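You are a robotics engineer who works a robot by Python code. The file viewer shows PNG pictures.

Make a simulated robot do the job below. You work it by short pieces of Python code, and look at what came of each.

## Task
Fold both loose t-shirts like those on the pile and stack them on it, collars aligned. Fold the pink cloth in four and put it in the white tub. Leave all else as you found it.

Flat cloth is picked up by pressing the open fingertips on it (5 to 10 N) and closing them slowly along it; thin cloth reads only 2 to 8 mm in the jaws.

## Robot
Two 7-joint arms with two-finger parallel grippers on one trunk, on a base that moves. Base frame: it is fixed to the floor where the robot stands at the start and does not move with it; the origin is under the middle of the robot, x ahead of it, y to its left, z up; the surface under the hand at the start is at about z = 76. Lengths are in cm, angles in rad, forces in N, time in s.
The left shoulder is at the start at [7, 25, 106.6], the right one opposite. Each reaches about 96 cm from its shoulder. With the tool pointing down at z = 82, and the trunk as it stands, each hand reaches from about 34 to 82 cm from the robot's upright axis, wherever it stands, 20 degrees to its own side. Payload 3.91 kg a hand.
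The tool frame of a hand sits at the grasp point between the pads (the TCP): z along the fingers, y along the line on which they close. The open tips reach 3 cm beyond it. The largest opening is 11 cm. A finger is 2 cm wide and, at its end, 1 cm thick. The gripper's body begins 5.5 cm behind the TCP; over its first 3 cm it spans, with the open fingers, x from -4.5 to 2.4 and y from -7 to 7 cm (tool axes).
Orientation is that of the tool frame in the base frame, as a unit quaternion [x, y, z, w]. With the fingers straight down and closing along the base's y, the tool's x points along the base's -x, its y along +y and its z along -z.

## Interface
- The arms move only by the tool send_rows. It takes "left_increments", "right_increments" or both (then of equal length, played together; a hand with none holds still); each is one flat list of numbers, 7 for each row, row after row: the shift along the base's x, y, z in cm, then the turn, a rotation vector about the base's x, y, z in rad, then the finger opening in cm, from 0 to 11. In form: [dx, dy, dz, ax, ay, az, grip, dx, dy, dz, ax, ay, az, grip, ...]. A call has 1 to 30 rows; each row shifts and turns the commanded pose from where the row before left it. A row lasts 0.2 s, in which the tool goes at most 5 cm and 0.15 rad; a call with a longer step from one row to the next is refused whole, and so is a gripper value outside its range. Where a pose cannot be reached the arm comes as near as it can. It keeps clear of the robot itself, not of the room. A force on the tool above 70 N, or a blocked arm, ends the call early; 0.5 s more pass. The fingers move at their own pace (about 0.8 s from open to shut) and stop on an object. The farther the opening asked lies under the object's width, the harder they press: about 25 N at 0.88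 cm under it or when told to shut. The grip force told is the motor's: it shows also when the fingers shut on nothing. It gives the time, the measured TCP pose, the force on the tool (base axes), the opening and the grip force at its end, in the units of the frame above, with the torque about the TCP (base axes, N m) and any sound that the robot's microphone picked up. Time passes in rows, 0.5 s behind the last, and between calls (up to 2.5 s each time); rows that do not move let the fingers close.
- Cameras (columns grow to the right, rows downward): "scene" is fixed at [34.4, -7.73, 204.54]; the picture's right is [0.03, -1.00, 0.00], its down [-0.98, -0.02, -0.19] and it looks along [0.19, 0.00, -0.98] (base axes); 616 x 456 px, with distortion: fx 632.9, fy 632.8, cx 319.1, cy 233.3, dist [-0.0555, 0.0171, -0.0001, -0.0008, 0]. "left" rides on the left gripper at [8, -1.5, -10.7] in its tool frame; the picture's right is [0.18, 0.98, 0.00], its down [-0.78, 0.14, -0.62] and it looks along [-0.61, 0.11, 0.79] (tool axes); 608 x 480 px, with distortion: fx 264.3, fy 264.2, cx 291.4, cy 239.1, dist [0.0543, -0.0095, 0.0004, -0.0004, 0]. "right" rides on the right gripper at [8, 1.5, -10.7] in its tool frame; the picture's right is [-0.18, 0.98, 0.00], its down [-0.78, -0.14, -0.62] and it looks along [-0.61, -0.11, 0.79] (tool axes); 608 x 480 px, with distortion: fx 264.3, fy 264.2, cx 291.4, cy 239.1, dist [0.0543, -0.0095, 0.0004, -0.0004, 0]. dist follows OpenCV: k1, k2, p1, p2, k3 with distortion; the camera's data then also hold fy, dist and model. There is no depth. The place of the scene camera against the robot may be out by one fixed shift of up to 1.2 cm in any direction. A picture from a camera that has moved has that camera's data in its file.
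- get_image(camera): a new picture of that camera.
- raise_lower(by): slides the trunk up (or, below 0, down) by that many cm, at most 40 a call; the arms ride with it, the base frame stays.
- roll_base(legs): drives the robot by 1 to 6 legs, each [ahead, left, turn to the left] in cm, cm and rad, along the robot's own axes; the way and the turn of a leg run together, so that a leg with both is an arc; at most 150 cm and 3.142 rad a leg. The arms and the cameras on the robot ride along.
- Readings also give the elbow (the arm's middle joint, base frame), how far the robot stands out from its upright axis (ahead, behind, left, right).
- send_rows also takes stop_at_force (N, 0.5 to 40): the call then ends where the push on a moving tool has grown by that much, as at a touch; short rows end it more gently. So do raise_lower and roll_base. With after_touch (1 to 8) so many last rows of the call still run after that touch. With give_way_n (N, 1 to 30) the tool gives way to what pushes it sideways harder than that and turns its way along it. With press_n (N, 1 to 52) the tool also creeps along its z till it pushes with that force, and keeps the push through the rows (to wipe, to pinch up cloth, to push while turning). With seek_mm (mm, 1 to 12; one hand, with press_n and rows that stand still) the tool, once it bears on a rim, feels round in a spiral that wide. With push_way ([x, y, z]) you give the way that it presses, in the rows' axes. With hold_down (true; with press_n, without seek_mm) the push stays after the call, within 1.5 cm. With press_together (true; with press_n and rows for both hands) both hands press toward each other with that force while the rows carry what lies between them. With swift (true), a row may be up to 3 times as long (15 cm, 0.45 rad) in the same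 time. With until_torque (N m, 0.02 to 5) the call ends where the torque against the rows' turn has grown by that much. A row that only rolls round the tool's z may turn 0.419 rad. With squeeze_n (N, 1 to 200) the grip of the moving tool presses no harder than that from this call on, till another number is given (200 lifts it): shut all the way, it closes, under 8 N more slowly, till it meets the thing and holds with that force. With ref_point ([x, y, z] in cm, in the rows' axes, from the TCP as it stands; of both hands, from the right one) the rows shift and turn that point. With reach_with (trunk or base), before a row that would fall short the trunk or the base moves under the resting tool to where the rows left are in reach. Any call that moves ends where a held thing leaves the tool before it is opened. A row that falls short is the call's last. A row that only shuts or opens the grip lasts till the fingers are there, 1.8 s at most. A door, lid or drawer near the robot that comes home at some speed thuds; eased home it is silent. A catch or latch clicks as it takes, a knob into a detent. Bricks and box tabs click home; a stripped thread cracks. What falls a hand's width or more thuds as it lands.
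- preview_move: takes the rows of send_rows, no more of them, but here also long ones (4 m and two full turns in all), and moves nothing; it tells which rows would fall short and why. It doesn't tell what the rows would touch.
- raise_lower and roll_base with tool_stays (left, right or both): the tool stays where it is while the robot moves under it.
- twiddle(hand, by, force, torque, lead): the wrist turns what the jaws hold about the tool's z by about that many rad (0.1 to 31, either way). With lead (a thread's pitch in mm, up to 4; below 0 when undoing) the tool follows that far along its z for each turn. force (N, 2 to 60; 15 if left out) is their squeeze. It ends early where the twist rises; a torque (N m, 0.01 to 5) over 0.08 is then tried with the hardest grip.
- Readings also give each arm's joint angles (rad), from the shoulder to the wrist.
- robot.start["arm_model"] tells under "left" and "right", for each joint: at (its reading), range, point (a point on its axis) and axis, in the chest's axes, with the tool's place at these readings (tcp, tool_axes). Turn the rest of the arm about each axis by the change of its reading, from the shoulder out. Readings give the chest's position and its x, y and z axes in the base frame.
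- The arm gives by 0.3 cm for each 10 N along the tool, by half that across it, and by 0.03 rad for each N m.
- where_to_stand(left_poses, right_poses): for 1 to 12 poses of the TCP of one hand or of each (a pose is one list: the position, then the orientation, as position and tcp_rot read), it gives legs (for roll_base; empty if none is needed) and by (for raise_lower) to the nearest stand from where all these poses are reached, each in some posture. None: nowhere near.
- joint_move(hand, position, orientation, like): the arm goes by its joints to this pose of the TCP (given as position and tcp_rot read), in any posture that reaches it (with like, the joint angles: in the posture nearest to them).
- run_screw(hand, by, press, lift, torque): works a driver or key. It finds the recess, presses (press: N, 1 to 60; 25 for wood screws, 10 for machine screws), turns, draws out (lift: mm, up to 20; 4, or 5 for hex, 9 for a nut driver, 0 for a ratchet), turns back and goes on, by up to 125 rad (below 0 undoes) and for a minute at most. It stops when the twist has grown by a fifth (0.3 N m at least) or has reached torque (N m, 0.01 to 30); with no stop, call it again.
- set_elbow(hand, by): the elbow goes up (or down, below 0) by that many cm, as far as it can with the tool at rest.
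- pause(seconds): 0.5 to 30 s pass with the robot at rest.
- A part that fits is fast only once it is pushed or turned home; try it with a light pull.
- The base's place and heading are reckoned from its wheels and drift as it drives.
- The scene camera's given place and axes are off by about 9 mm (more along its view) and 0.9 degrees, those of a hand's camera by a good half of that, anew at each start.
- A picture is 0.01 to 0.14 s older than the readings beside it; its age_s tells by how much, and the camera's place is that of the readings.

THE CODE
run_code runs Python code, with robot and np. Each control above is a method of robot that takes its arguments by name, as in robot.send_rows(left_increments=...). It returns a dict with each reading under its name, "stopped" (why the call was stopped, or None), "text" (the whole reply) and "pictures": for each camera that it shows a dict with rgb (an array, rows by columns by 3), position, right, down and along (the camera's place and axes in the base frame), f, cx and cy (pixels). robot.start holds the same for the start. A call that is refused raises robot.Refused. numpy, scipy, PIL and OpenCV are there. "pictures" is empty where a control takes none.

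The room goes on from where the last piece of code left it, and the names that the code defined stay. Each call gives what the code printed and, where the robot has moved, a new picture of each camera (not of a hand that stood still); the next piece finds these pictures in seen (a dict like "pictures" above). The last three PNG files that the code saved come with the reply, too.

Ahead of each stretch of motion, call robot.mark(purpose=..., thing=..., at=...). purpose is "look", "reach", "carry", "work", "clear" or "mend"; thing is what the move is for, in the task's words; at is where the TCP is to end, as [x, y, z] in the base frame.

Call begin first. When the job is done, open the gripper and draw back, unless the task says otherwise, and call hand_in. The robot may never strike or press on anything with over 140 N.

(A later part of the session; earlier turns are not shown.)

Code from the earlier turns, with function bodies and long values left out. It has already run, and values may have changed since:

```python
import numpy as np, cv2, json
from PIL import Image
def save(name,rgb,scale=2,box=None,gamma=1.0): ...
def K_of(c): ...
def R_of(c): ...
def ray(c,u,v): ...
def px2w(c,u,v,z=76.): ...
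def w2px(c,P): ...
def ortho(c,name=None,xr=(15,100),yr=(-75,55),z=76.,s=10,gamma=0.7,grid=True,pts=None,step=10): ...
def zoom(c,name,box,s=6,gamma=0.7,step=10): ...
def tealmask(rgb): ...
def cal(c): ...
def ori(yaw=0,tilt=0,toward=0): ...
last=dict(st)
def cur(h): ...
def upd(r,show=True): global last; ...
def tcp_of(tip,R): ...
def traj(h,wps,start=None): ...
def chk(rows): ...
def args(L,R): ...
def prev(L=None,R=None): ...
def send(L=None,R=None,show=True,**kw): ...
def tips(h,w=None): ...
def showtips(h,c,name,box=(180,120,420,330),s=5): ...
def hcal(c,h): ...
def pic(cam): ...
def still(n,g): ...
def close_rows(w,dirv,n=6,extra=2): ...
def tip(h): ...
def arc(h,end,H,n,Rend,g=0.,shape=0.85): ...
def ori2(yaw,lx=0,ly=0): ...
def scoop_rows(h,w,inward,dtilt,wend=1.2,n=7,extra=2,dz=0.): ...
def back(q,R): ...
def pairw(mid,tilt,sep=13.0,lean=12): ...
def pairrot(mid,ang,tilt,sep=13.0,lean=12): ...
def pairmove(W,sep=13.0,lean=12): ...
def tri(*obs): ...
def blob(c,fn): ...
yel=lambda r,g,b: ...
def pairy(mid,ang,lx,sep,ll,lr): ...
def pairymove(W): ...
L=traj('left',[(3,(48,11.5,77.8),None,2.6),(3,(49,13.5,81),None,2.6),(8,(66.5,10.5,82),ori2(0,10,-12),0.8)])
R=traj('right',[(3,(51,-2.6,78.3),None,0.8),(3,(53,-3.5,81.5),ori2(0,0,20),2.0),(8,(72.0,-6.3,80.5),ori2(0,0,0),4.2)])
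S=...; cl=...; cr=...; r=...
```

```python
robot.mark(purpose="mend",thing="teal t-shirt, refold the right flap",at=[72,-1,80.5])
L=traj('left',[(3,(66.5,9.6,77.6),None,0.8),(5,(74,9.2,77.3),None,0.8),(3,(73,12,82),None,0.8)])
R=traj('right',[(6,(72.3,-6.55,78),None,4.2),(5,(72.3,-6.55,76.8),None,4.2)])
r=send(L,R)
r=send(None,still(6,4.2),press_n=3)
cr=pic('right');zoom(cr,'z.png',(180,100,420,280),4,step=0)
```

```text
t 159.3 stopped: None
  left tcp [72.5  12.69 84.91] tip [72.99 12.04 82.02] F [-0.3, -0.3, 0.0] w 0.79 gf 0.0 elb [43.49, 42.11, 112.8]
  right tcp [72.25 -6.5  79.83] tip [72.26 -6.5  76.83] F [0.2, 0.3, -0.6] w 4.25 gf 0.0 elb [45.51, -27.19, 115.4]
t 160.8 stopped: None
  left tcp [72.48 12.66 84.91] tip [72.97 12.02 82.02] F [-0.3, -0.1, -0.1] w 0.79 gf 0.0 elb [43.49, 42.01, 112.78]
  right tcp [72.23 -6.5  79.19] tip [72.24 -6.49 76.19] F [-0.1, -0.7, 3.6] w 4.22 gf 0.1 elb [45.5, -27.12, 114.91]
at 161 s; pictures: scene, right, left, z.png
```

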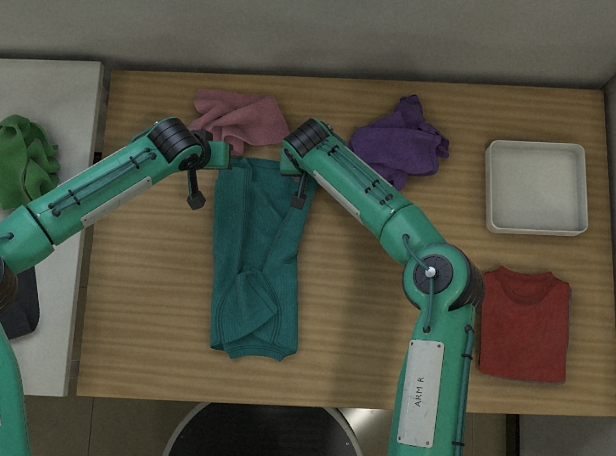

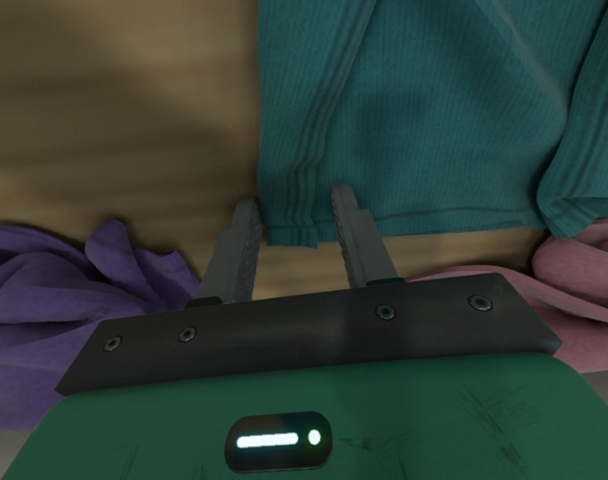

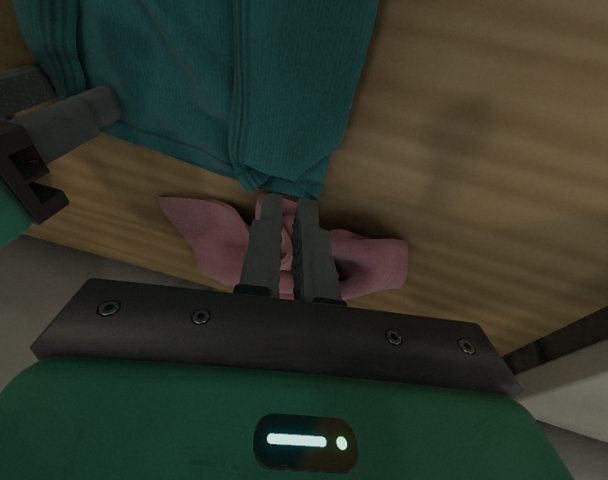

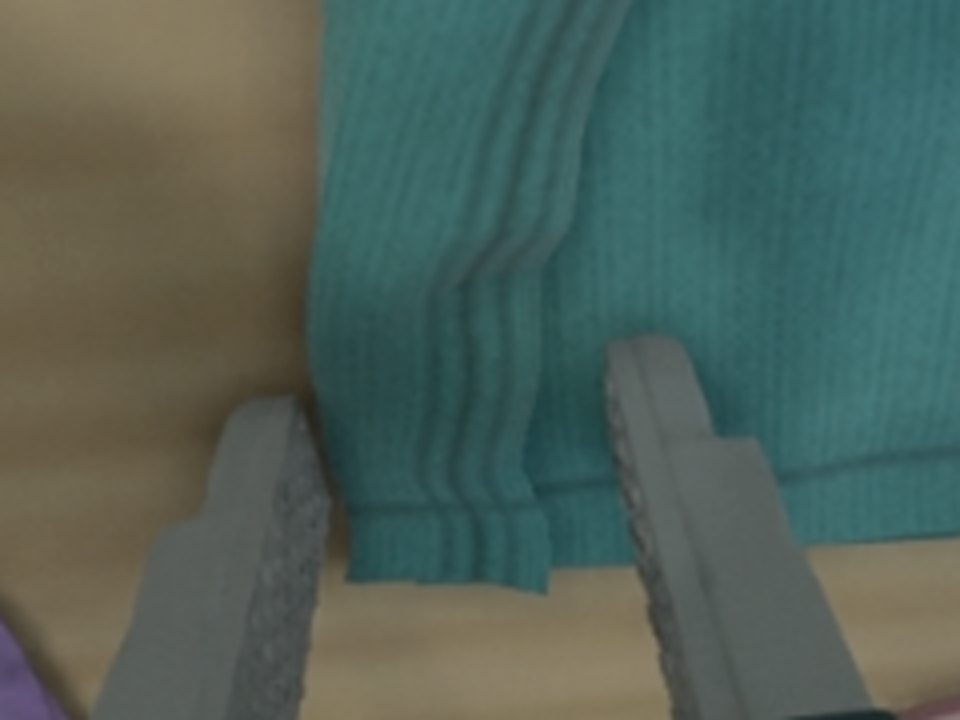

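```python
R=np.vstack([[[0,0,0.26,0,0,0,4.2]],still(1,4.2),close_rows(4.2,(0,-1,0),n=7)])
Lp=traj('left',[(6,(60,15,86),ori2(-20,5,-12),2.5),(len(R)-6,(48,15,86),ori2(-45,3,-12),3.8)])
r=prev(Lp,R)
r=send(Lp,R)
cr=pic('right');zoom(cr,'z.png',(180,60,460,280),4,step=0)
```

```text
[(np.float64(2.47), np.float64(0.086), 11), (np.float64(0.45), np.float64(0.0), 11)]
every row is in reach
t 164.0 stopped: None
  left tcp [47.87 15.65 88.97] tip [48.04 15.03 86.04] F [-0.1, -0.4, -0.3] w 3.79 gf 0.1 elb [37.0, 54.31, 116.79]
  right tcp [72.22 -8.33 79.3 ] tip [72.23 -8.34 76.3 ] F [-0.3, 1.0, 1.2] w 0.65 gf 5.1 elb [45.3, -28.5, 114.99]
at 164 s; pictures: scene, right, left, z.png
```

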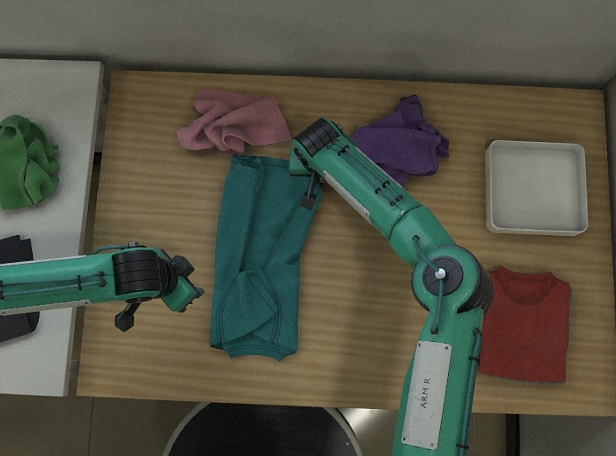

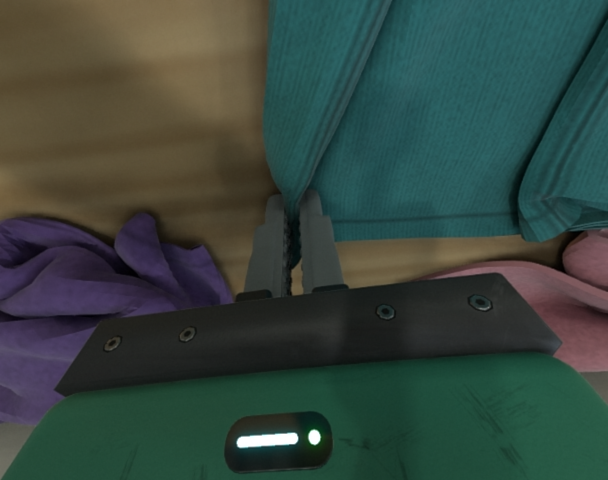

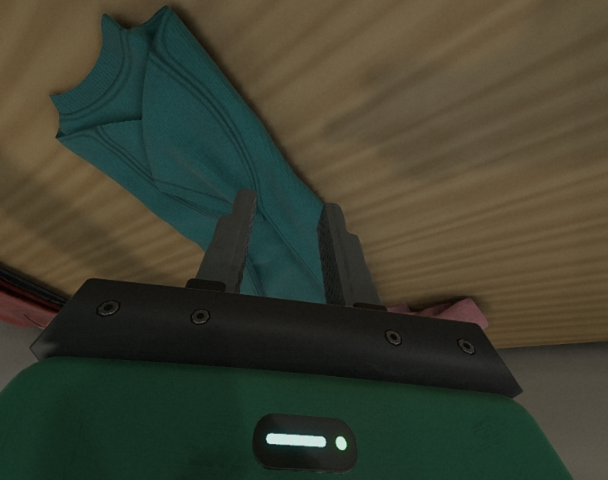

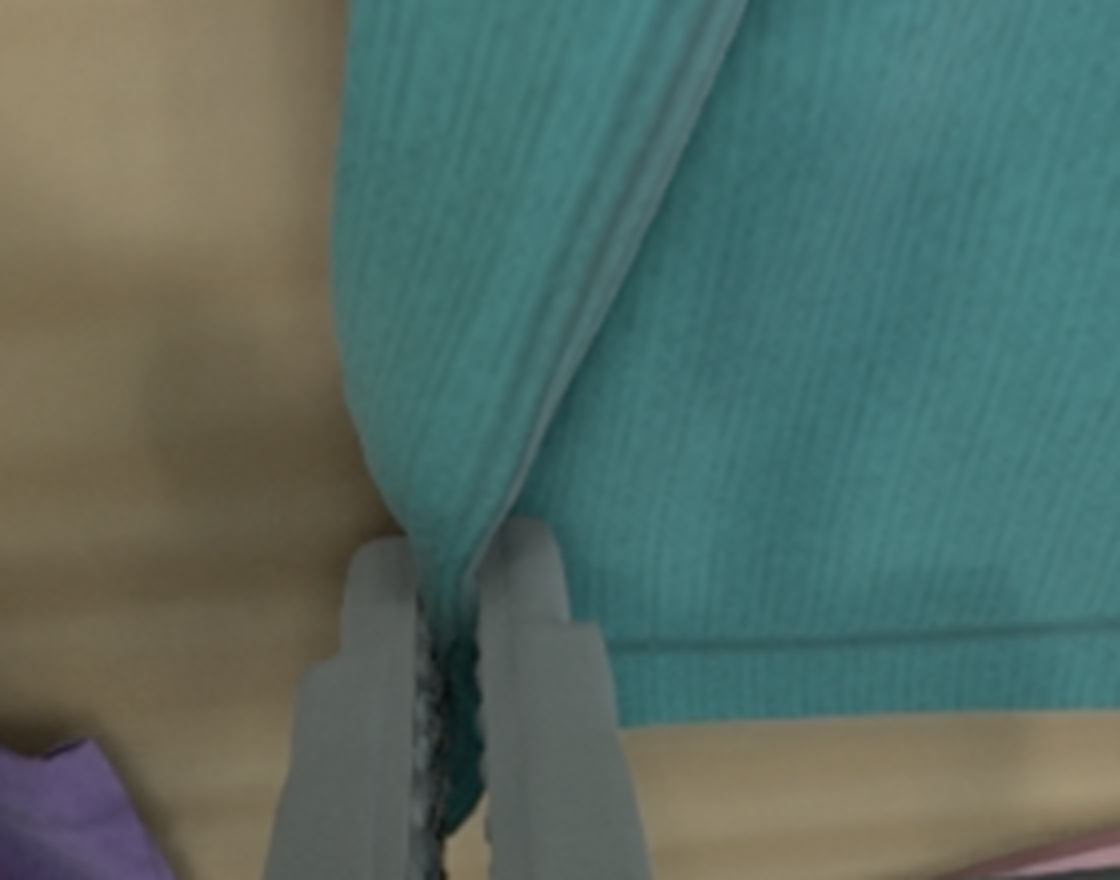

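```python
R=arc('right',(72.0,-3.4,77.9),2.2,10,ori2(0,12,-35))
r=prev(None,R)
if 'every row is in reach' in r['text']:
    send(None,R,show=False)
    R=traj('right',[(3,(72,-3.2,78.3),None,2.8),(4,(72,1.2,78.9),ori2(0,12,-30),2.8),(4,(69,1,84),ori2(12,10,-15),3.8)])
    r=prev(None,R); send(None,R)
    cr=pic('right');zoom(cr,'z.png',(120,20,460,280),3,step=0)
    L=traj('left',[(8,(40,11,84),ori2(-80,2,-11),3.8),(5,(37.2,9.3,81),ori2(-90,4,-10),3.8)])
    R=traj('right',[(8,(46,-4,85),ori2(65,4,5),3.8),(5,(37.2,-3.4,81),ori2(90,4,10),3.8)])
    r=prev(L,R)
    if 'every row is in reach' in r['text']:
        robot.mark(purpose="mend",thing="teal t-shirt, reach for the shoulders",at=[37,-3.8,79.5])
        send(L,R)
    S=pic('scene');ortho(S,'o_s.png',s=18,xr=(28,80),yr=(-22,28),step=5,z=77)
    cl,cr=pic('left'),pic('right')
    a=ortho(cl,None,s=24,xr=(28,54),yr=(-9,17),z=76.6,step=2,gamma=.5);b=ortho(cr,None,s=24,xr=(28,54),yr=(-9,17),z=76.6,step=2,gamma=.6)
    Image.fromarray(np.hstack([a,b])).save('o.png')
```

```text
[(np.float64(1.04), np.float64(0.08), 10)]
every row is in reach
[(np.float64(2.15), np.float64(0.086), 11)]
every row is in reach
t 170.2 stopped: None
  left tcp [47.88 15.67 88.97] tip [48.05 15.05 86.04] F [-0.1, -0.2, 0.0] w 3.79 gf 0.2 elb [37.11, 54.29, 116.81]
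  right tcp [68.44  1.74 86.85] tip [68.94  0.99 83.99] F [0.1, 0.4, -0.6] w 3.89 gf 0.0 elb [46.1, -22.79, 118.41]
[(np.float64(1.38), np.float64(0.077), 13), (np.float64(3.7), np.float64(0.123), 13)]
every row is in reach
t 173.4 stopped: None
  left tcp [36.97  9.73 83.95] tip [37.17  9.21 81.  ] F [0.2, -0.1, -0.1] w 3.79 gf 0.0 elb [41.09, 47.88, 114.13]
  right tcp [36.99 -3.98 83.96] tip [37.19 -3.46 81.01] F [0.1, 0.4, -0.2] w 3.89 gf 0.1 elb [41.11, -40.51, 118.19]
at 173 s; pictures: scene, right, left, z.png, o_s.png, o.png
```

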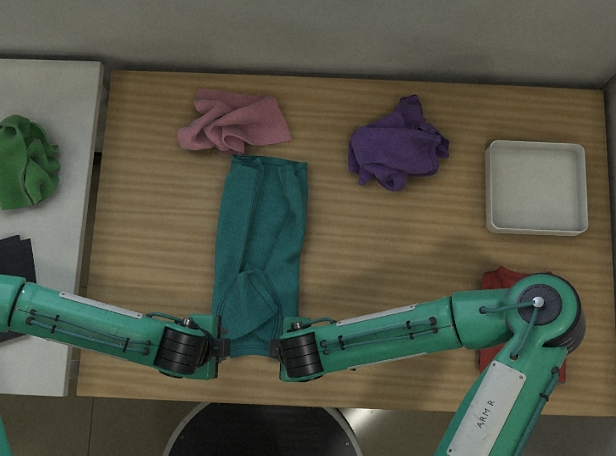

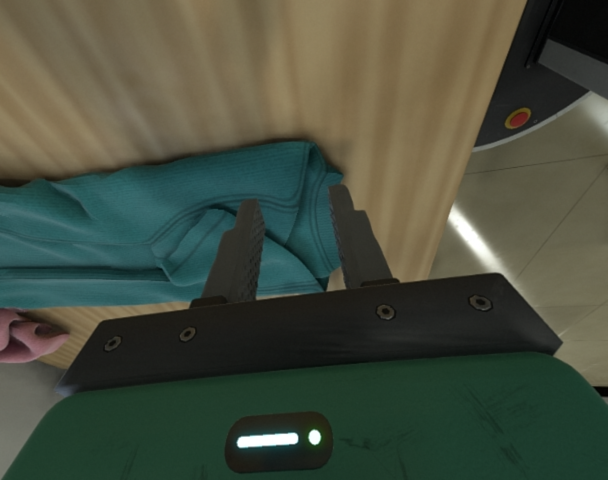

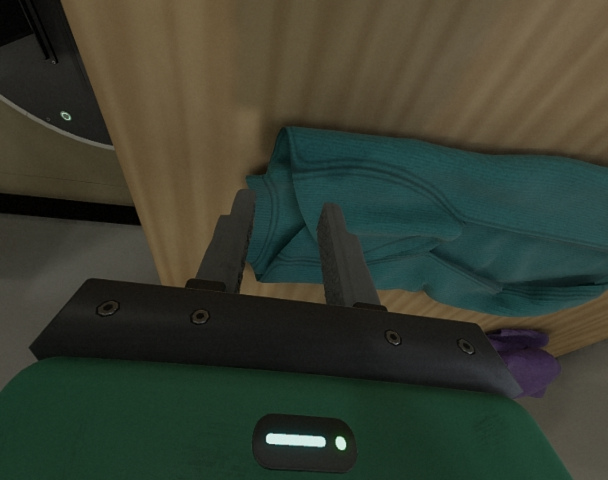

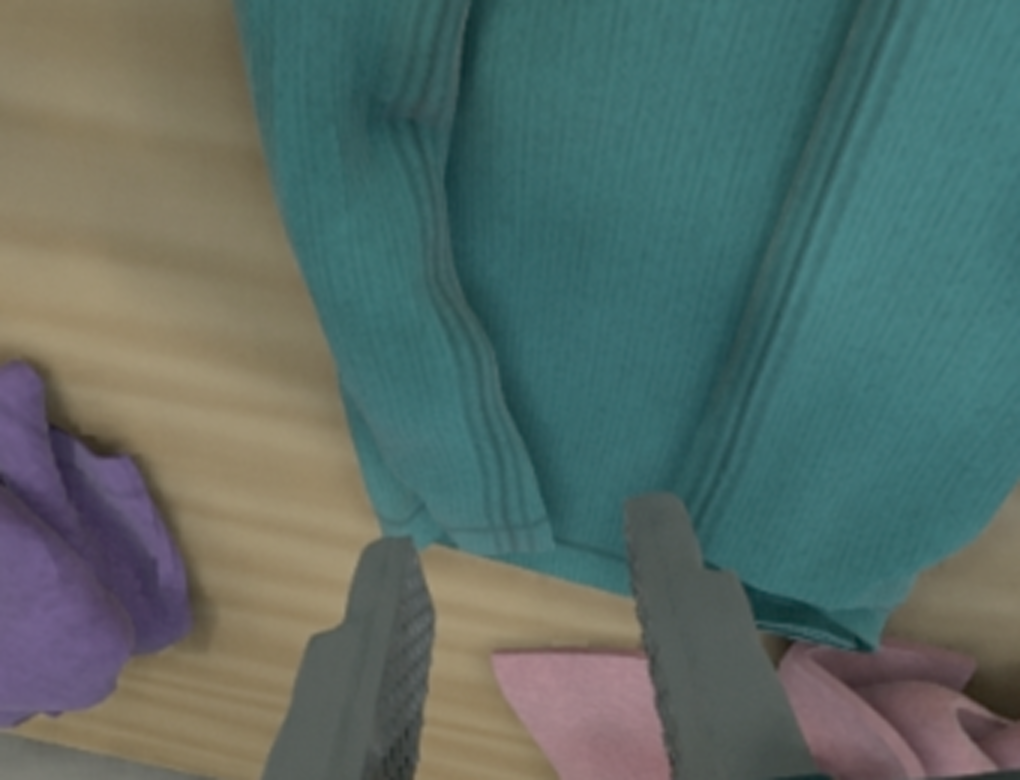

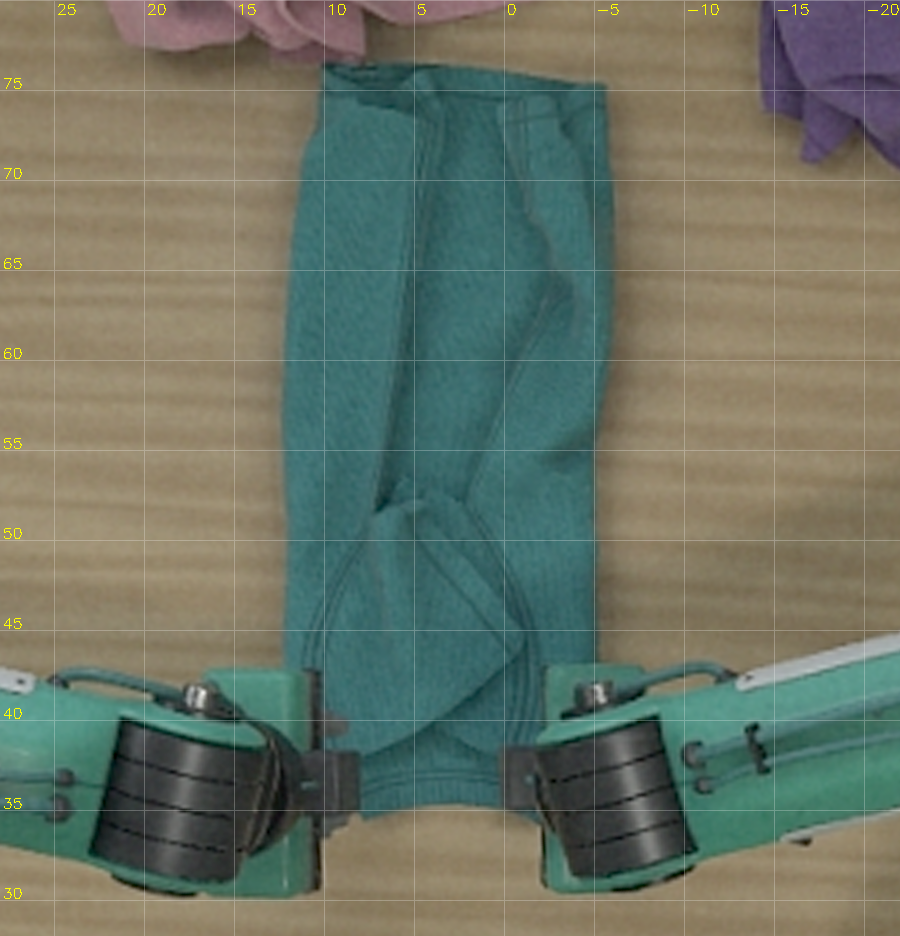

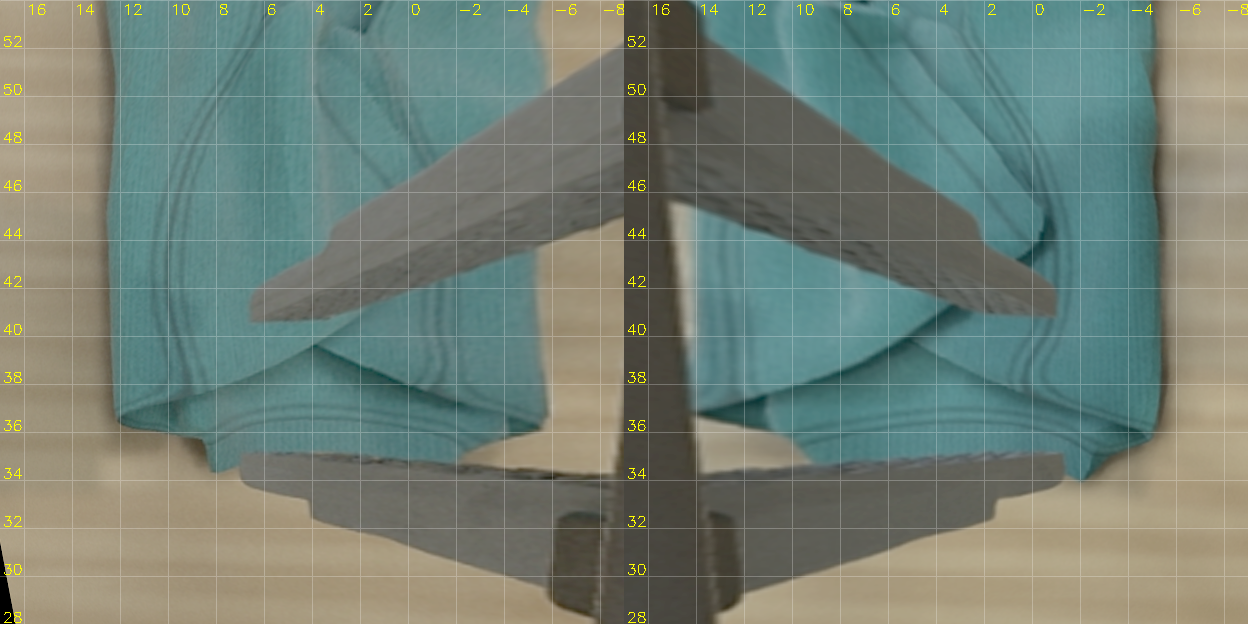

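```python
L=traj('left',[(2,(37.5,10.3,78.6),None,4.0),(2,(37.5,10.3,77.1),None,None)])
R=traj('right',[(2,(36.8,-3.8,78.6),None,4.0),(2,(36.8,-3.8,77.1),None,None)])
send(L,R,show=False)
robot.mark(purpose="work",thing="teal t-shirt, fold collar half over the hem half",at=[68,-4,82])
r=send(np.vstack([still(5,4.0),close_rows(4.0,(1,0,0))]),np.vstack([still(5,4.0),close_rows(4.0,(1,0,0))]),press_n=7)
cl,cr=pic('left'),pic('right')
Image.fromarray(np.hstack([zoom(cl,None,(170,80,410,300),3,step=0,gamma=.55),zoom(cr,None,(170,80,410,300),3,step=0)])).save('z.png')
if all(0.25<last[h+'_width']<1.3 for h in('left','right')):
    L=traj('left',[(3,(37,10.3,77.6),None,0),(5,(31.4,10.4,78),ori2(-90,8,-10),0)])
    R=traj('right',[(3,(36.4,-3.7,77.6),None,0),(5,(30.8,-3.7,78),ori2(90,8,10),0)])
    r=prev(L,R)
    if 'every row is in reach' in r['text']: send(L,R)
    S=pic('scene');ortho(S,'o_s.png',s=18,xr=(28,80),yr=(-22,28),step=5,z=77)
```

```text
t 178.8 stopped: None
  left tcp [39.05 10.58 79.32] tip [39.25 10.06 76.37] F [-1.8, 0.3, 6.6] w 0.65 gf 5.7 elb [40.7, 48.0, 112.1]
  right tcp [38.44 -4.03 79.43] tip [38.66 -3.5  76.49] F [-0.3, -0.2, 6.2] w 0.43 gf 25.0 elb [41.17, -40.0, 115.09]
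[(np.float64(1.35), np.float64(0.014), 8), (np.float64(1.34), np.float64(0.013), 8)]
every row is in reach
t 181.3 stopped: None
  left tcp [31.04 11.06 80.62] tip [31.44 10.54 77.69] F [0.1, -0.7, -0.1] w 0.55 gf 3.2 elb [40.11, 47.9, 109.51]
  right tcp [30.39 -4.31 80.66] tip [30.8  -3.79 77.73] F [0.3, 0.9, -0.7] w 0.43 gf 24.6 elb [41.11, -39.52, 112.39]
at 181 s; pictures: scene, right, left, z.png, o_s.png
```

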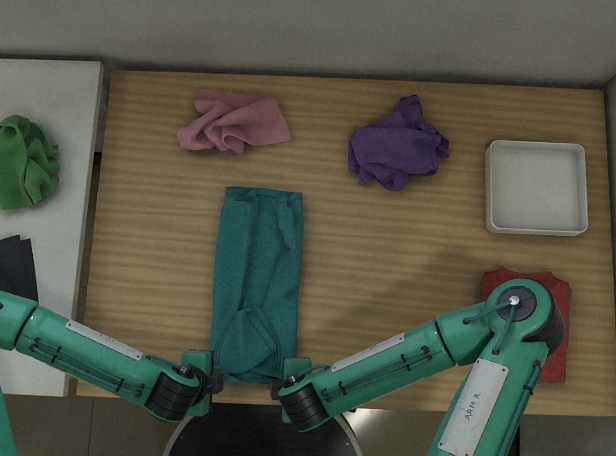

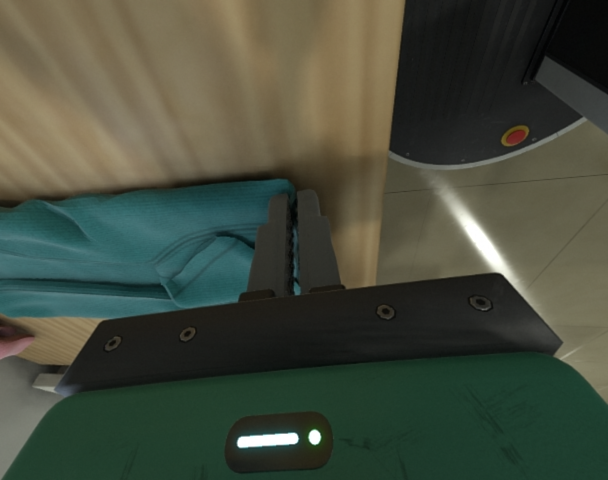

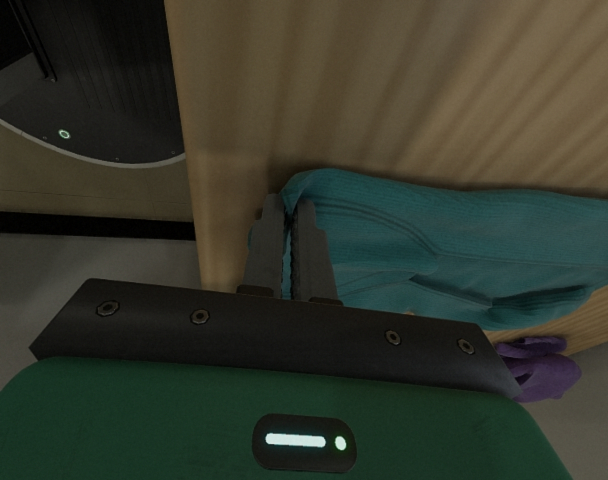

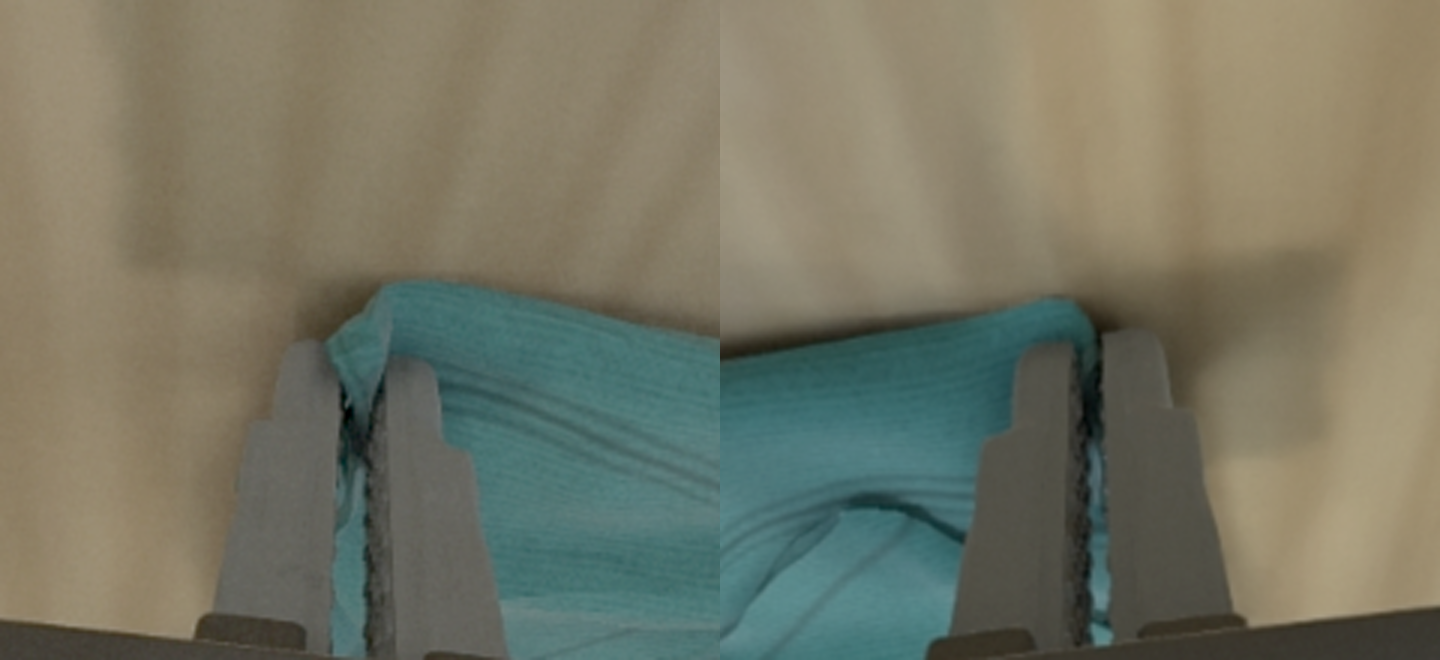

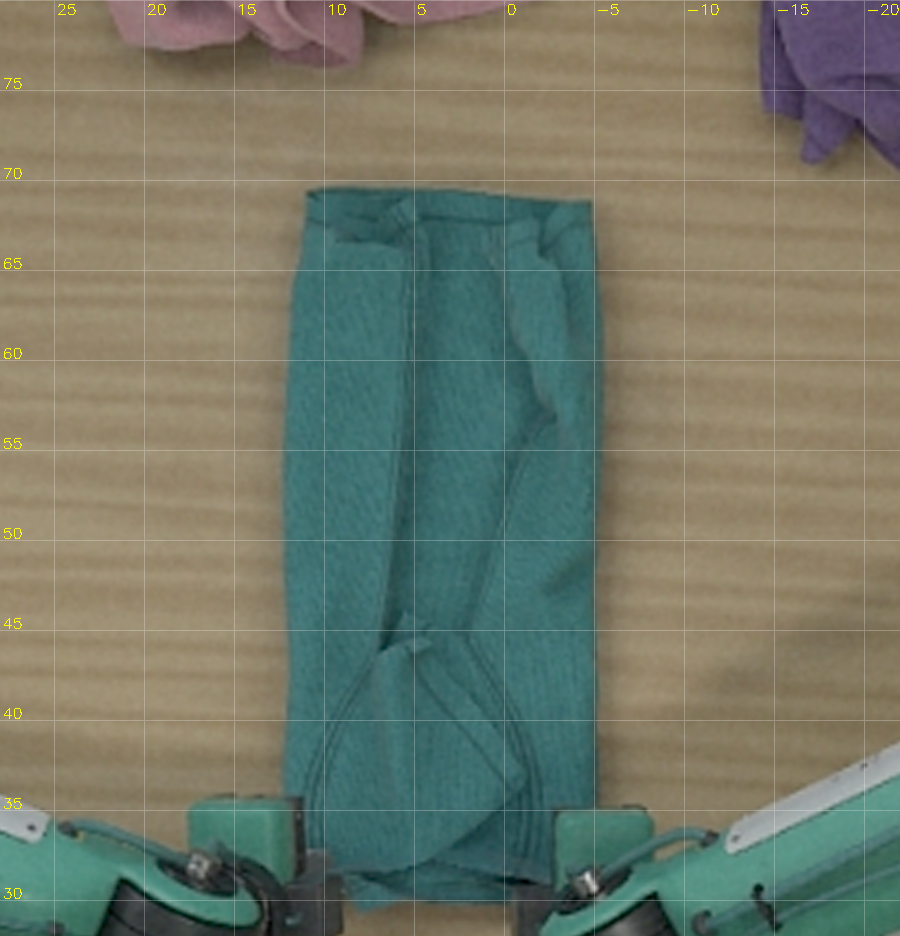

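```python
L=arc('left',(66.0,10.2,79.5),11.5,20,ori2(-90,-28,-10))
R=arc('right',(65.5,-4.0,79.5),11.5,20,ori2(90,-28,10))
r=prev(L,R)
if 'every row is in reach' in r['text']:
    send(L,R)
    S=pic('scene');ortho(S,'o_s.png',s=20,xr=(40,80),yr=(-17,23),step=5,z=77.5)
```

```text
[(np.float64(2.89), np.float64(0.039), 20), (np.float64(2.9), np.float64(0.039), 20)]
every row is in reach
t 186.3 stopped: None
  left tcp [67.41 10.68 82.14] tip [66.03 10.16 79.53] F [-0.3, -0.3, -0.3] w 0.55 gf 2.7 elb [45.01, 31.92, 109.79]
  right tcp [66.88 -4.49 81.99] tip [65.49 -3.98 79.38] F [0.6, 0.7, -0.2] w 0.43 gf 25.1 elb [45.19, -25.7, 111.3]
at 187 s; pictures: scene, right, left, o_s.png
```

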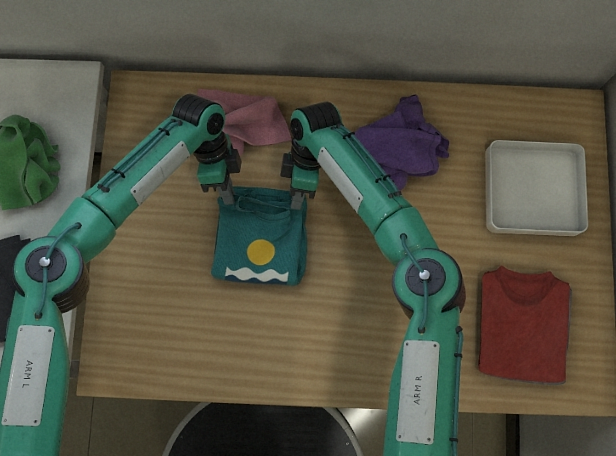

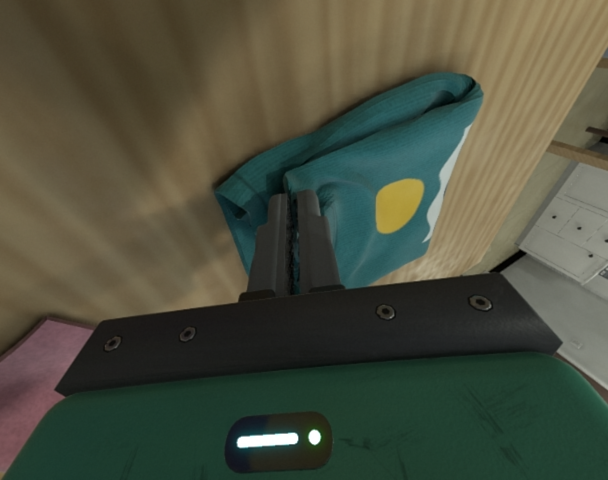

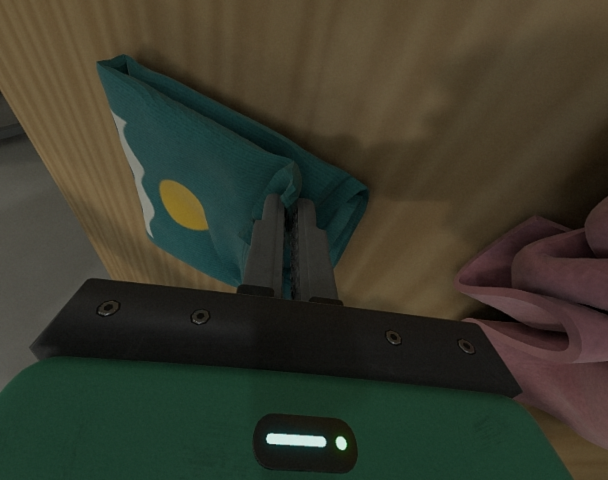

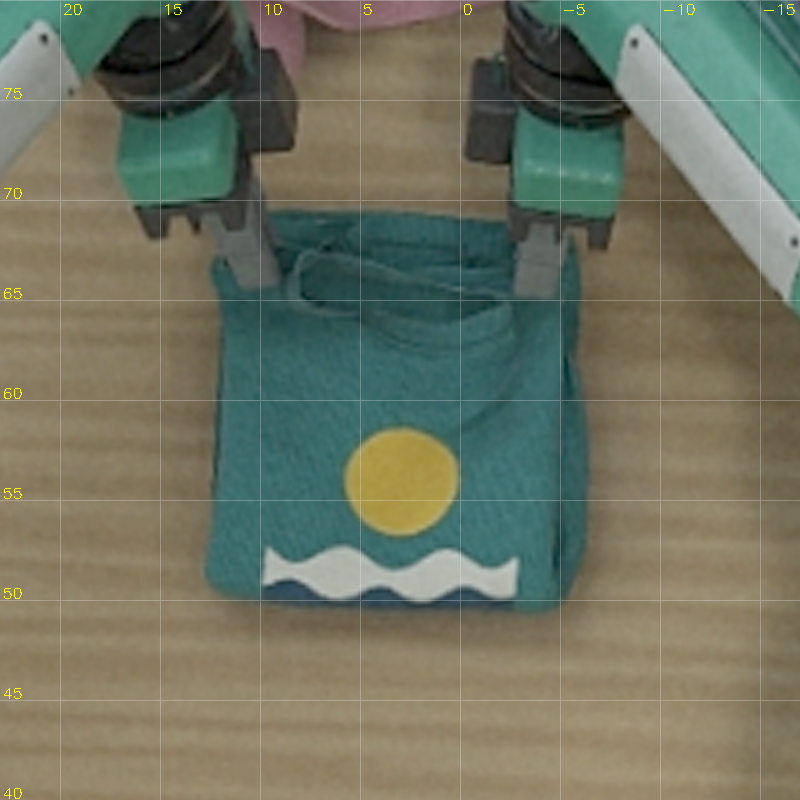

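```python
L1=traj('left',[(2,(66.4,10.4,79.2),None,0),(3,(66.7,10.4,79.4),None,2.8),(4,(70.8,10.1,79.3),ori2(-90,-17,-10),2.8),(3,(70.5,9.6,82),ori2(-90,-12,-10),4.0),(3,(68.0,9.4,82.2),ori2(-90,-8,-10),4.8)])
R1=traj('right',[(2,(65.9,-4.3,79.1),None,0),(3,(66.2,-4.3,79.3),None,2.8),(4,(70.3,-3.9,79.2),ori2(90,-17,10),2.8),(3,(70,-3.4,82),ori2(90,-12,10),4.0),(3,(67.5,-3.2,82.2),ori2(90,-8,10),4.8)])
r=prev(L1,R1)
if 'every row is in reach' in r['text']:
    robot.mark(purpose="reach",thing="folded teal t-shirt, all layers at the shoulders",at=[68,-3.7,79.6])
    send(L1,R1)
    S=pic('scene');ortho(S,'o_s.png',s=20,xr=(40,80),yr=(-17,23),step=5,z=77.5)
    cl,cr=pic('left'),pic('right')
    a=ortho(cl,None,s=24,xr=(48,76),yr=(-10,17),z=77.3,step=2,gamma=.5);b=ortho(cr,None,s=24,xr=(48,76),yr=(-10,17),z=77.3,step=2,gamma=.6)
    Image.fromarray(np.hstack([a,b])).save('o.png')
```

```text
[(np.float64(1.32), np.float64(0.047), 15), (np.float64(1.37), np.float64(0.049), 15)]
every row is in reach
t 194.4 stopped: None
  left tcp [68.42  9.9  85.14] tip [68.02  9.37 82.22] F [0.1, -0.2, -0.6] w 4.8 gf 0.1 elb [44.9, 37.91, 114.5]
  right tcp [67.92 -3.77 85.17] tip [67.51 -3.25 82.24] F [-0.1, 0.7, -1.2] w 4.78 gf 0.1 elb [44.7, -31.3, 116.2]
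at 194 s; pictures: scene, right, left, o_s.png, o.png
```

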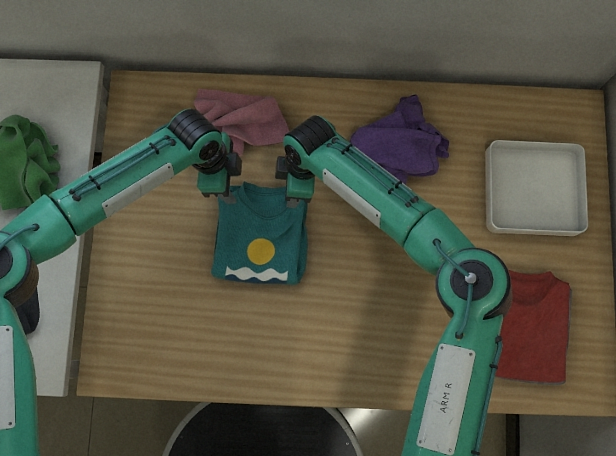

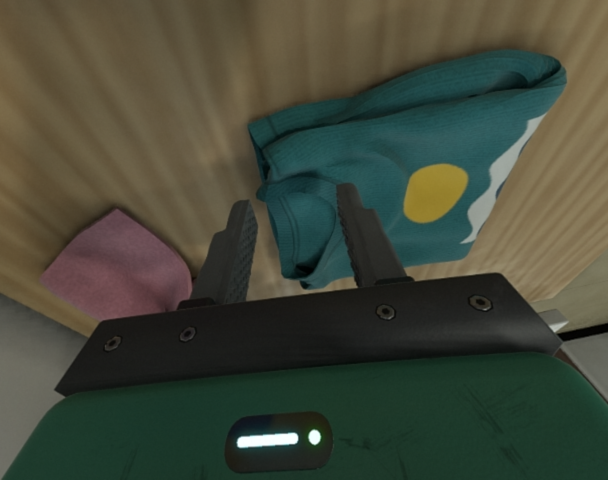

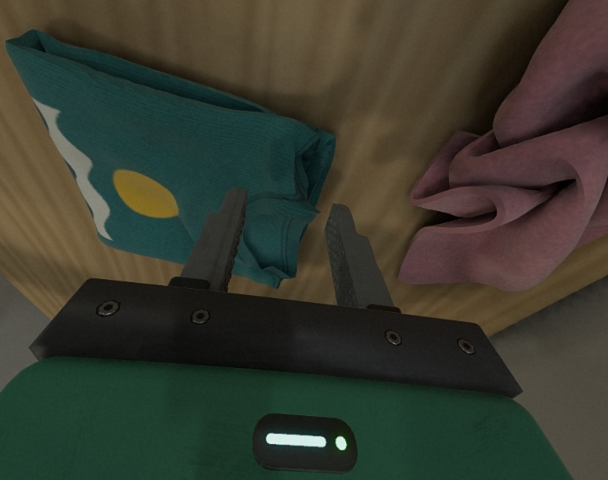

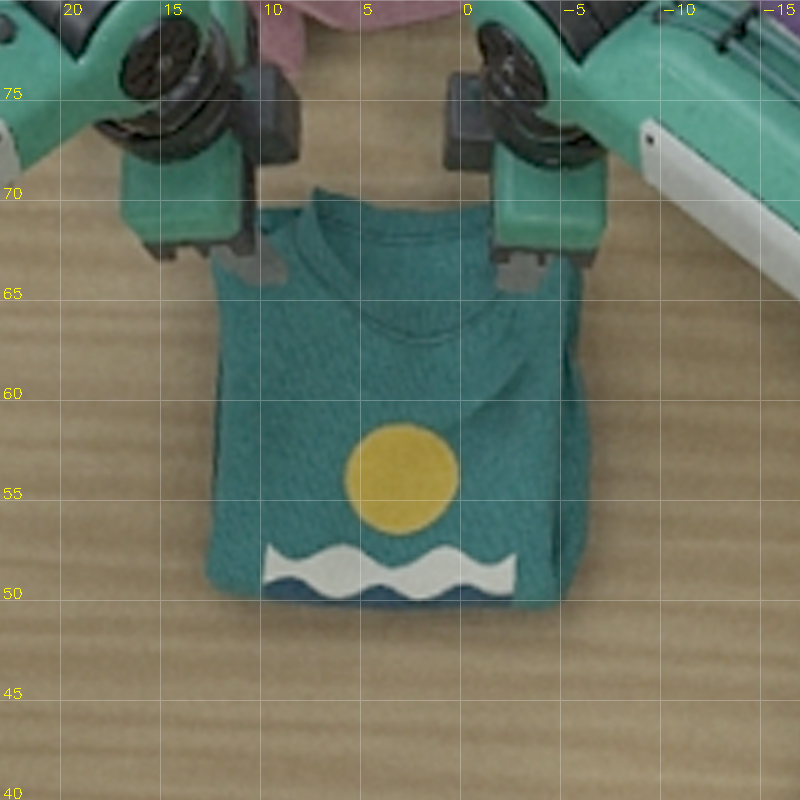

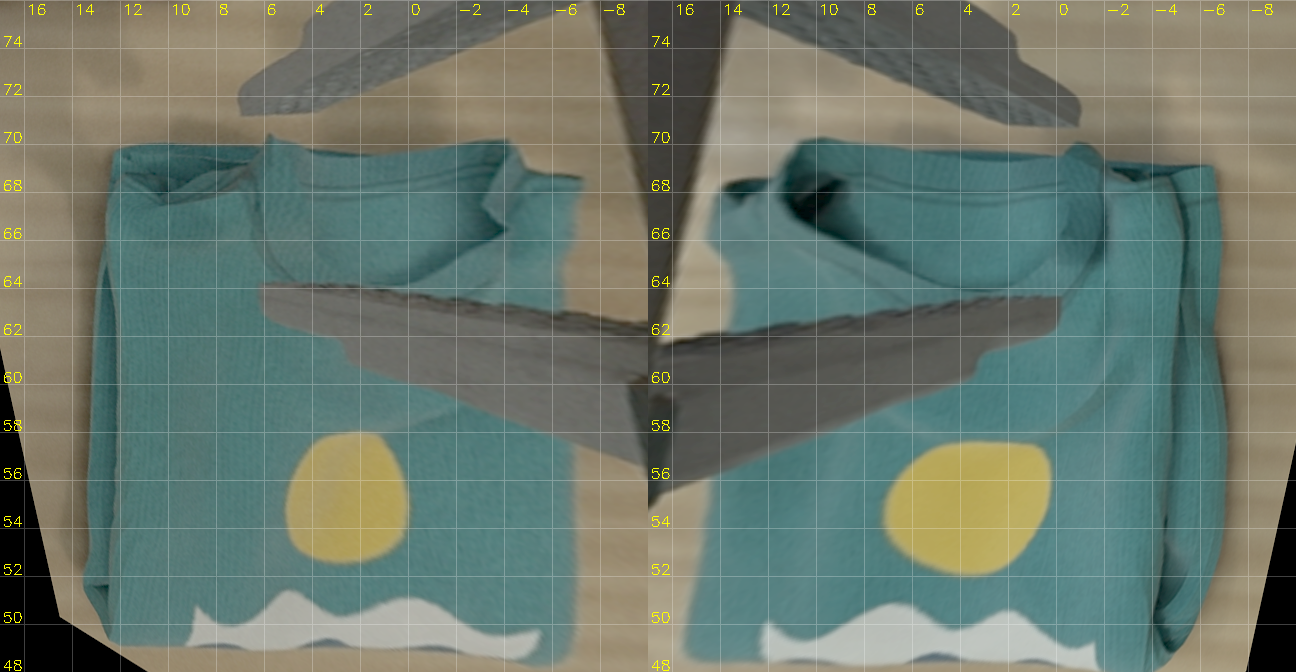

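```python
L=traj('left',[(3,(67.9,10.0,79),None,4.8),(3,(67.9,10.0,77.1),None,None)])
R=traj('right',[(3,(67.2,-3.8,79),None,4.8),(3,(67.2,-3.8,77.2),None,None)])
send(L,R,show=False)
r=send(still(5,4.8),still(5,4.8),press_n=8)
robot.mark(purpose="work",thing="folded teal t-shirt, pinch all layers",at=[66.5,-4,79.5])
L=scoop_rows('left',4.8,(-1,0,0),8);R=scoop_rows('right',4.8,(-1,0,0),8)
r=send(L,R,press_n=7)
cl,cr=pic('left'),pic('right')
Image.fromarray(np.hstack([zoom(cl,None,(170,80,410,300),3,step=0,gamma=.55),zoom(cr,None,(170,80,410,300),3,step=0)])).save('z.png')
S=pic('scene');ortho(S,'o_p.png',s=22,xr=(22,62),yr=(-70,-30),z=79.4,step=5)
```

```text
t 197.4 stopped: None
  left tcp [68.16 10.36 79.31] tip [67.76  9.83 76.38] F [0.9, 1.3, 7.9] w 4.8 gf 0.1 elb [44.48, 37.09, 110.7]
  right tcp [67.52 -4.17 79.5 ] tip [67.12 -3.65 76.57] F [0.8, -1.1, 7.8] w 4.78 gf 0.0 elb [44.6, -30.51, 112.8]
t 199.8 stopped: None
  left tcp [66.86 10.37 79.33] tip [66.06  9.83 76.49] F [2.2, -0.3, 8.0] w 0.96 gf 24.8 elb [44.51, 36.0, 109.7]
  right tcp [66.26 -4.11 79.53] tip [65.45 -3.59 76.69] F [2.0, 1.6, 8.0] w 0.86 gf 16.4 elb [44.7, -29.51, 111.7]
at 200 s; pictures: scene, right, left, z.png, o_p.png
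```

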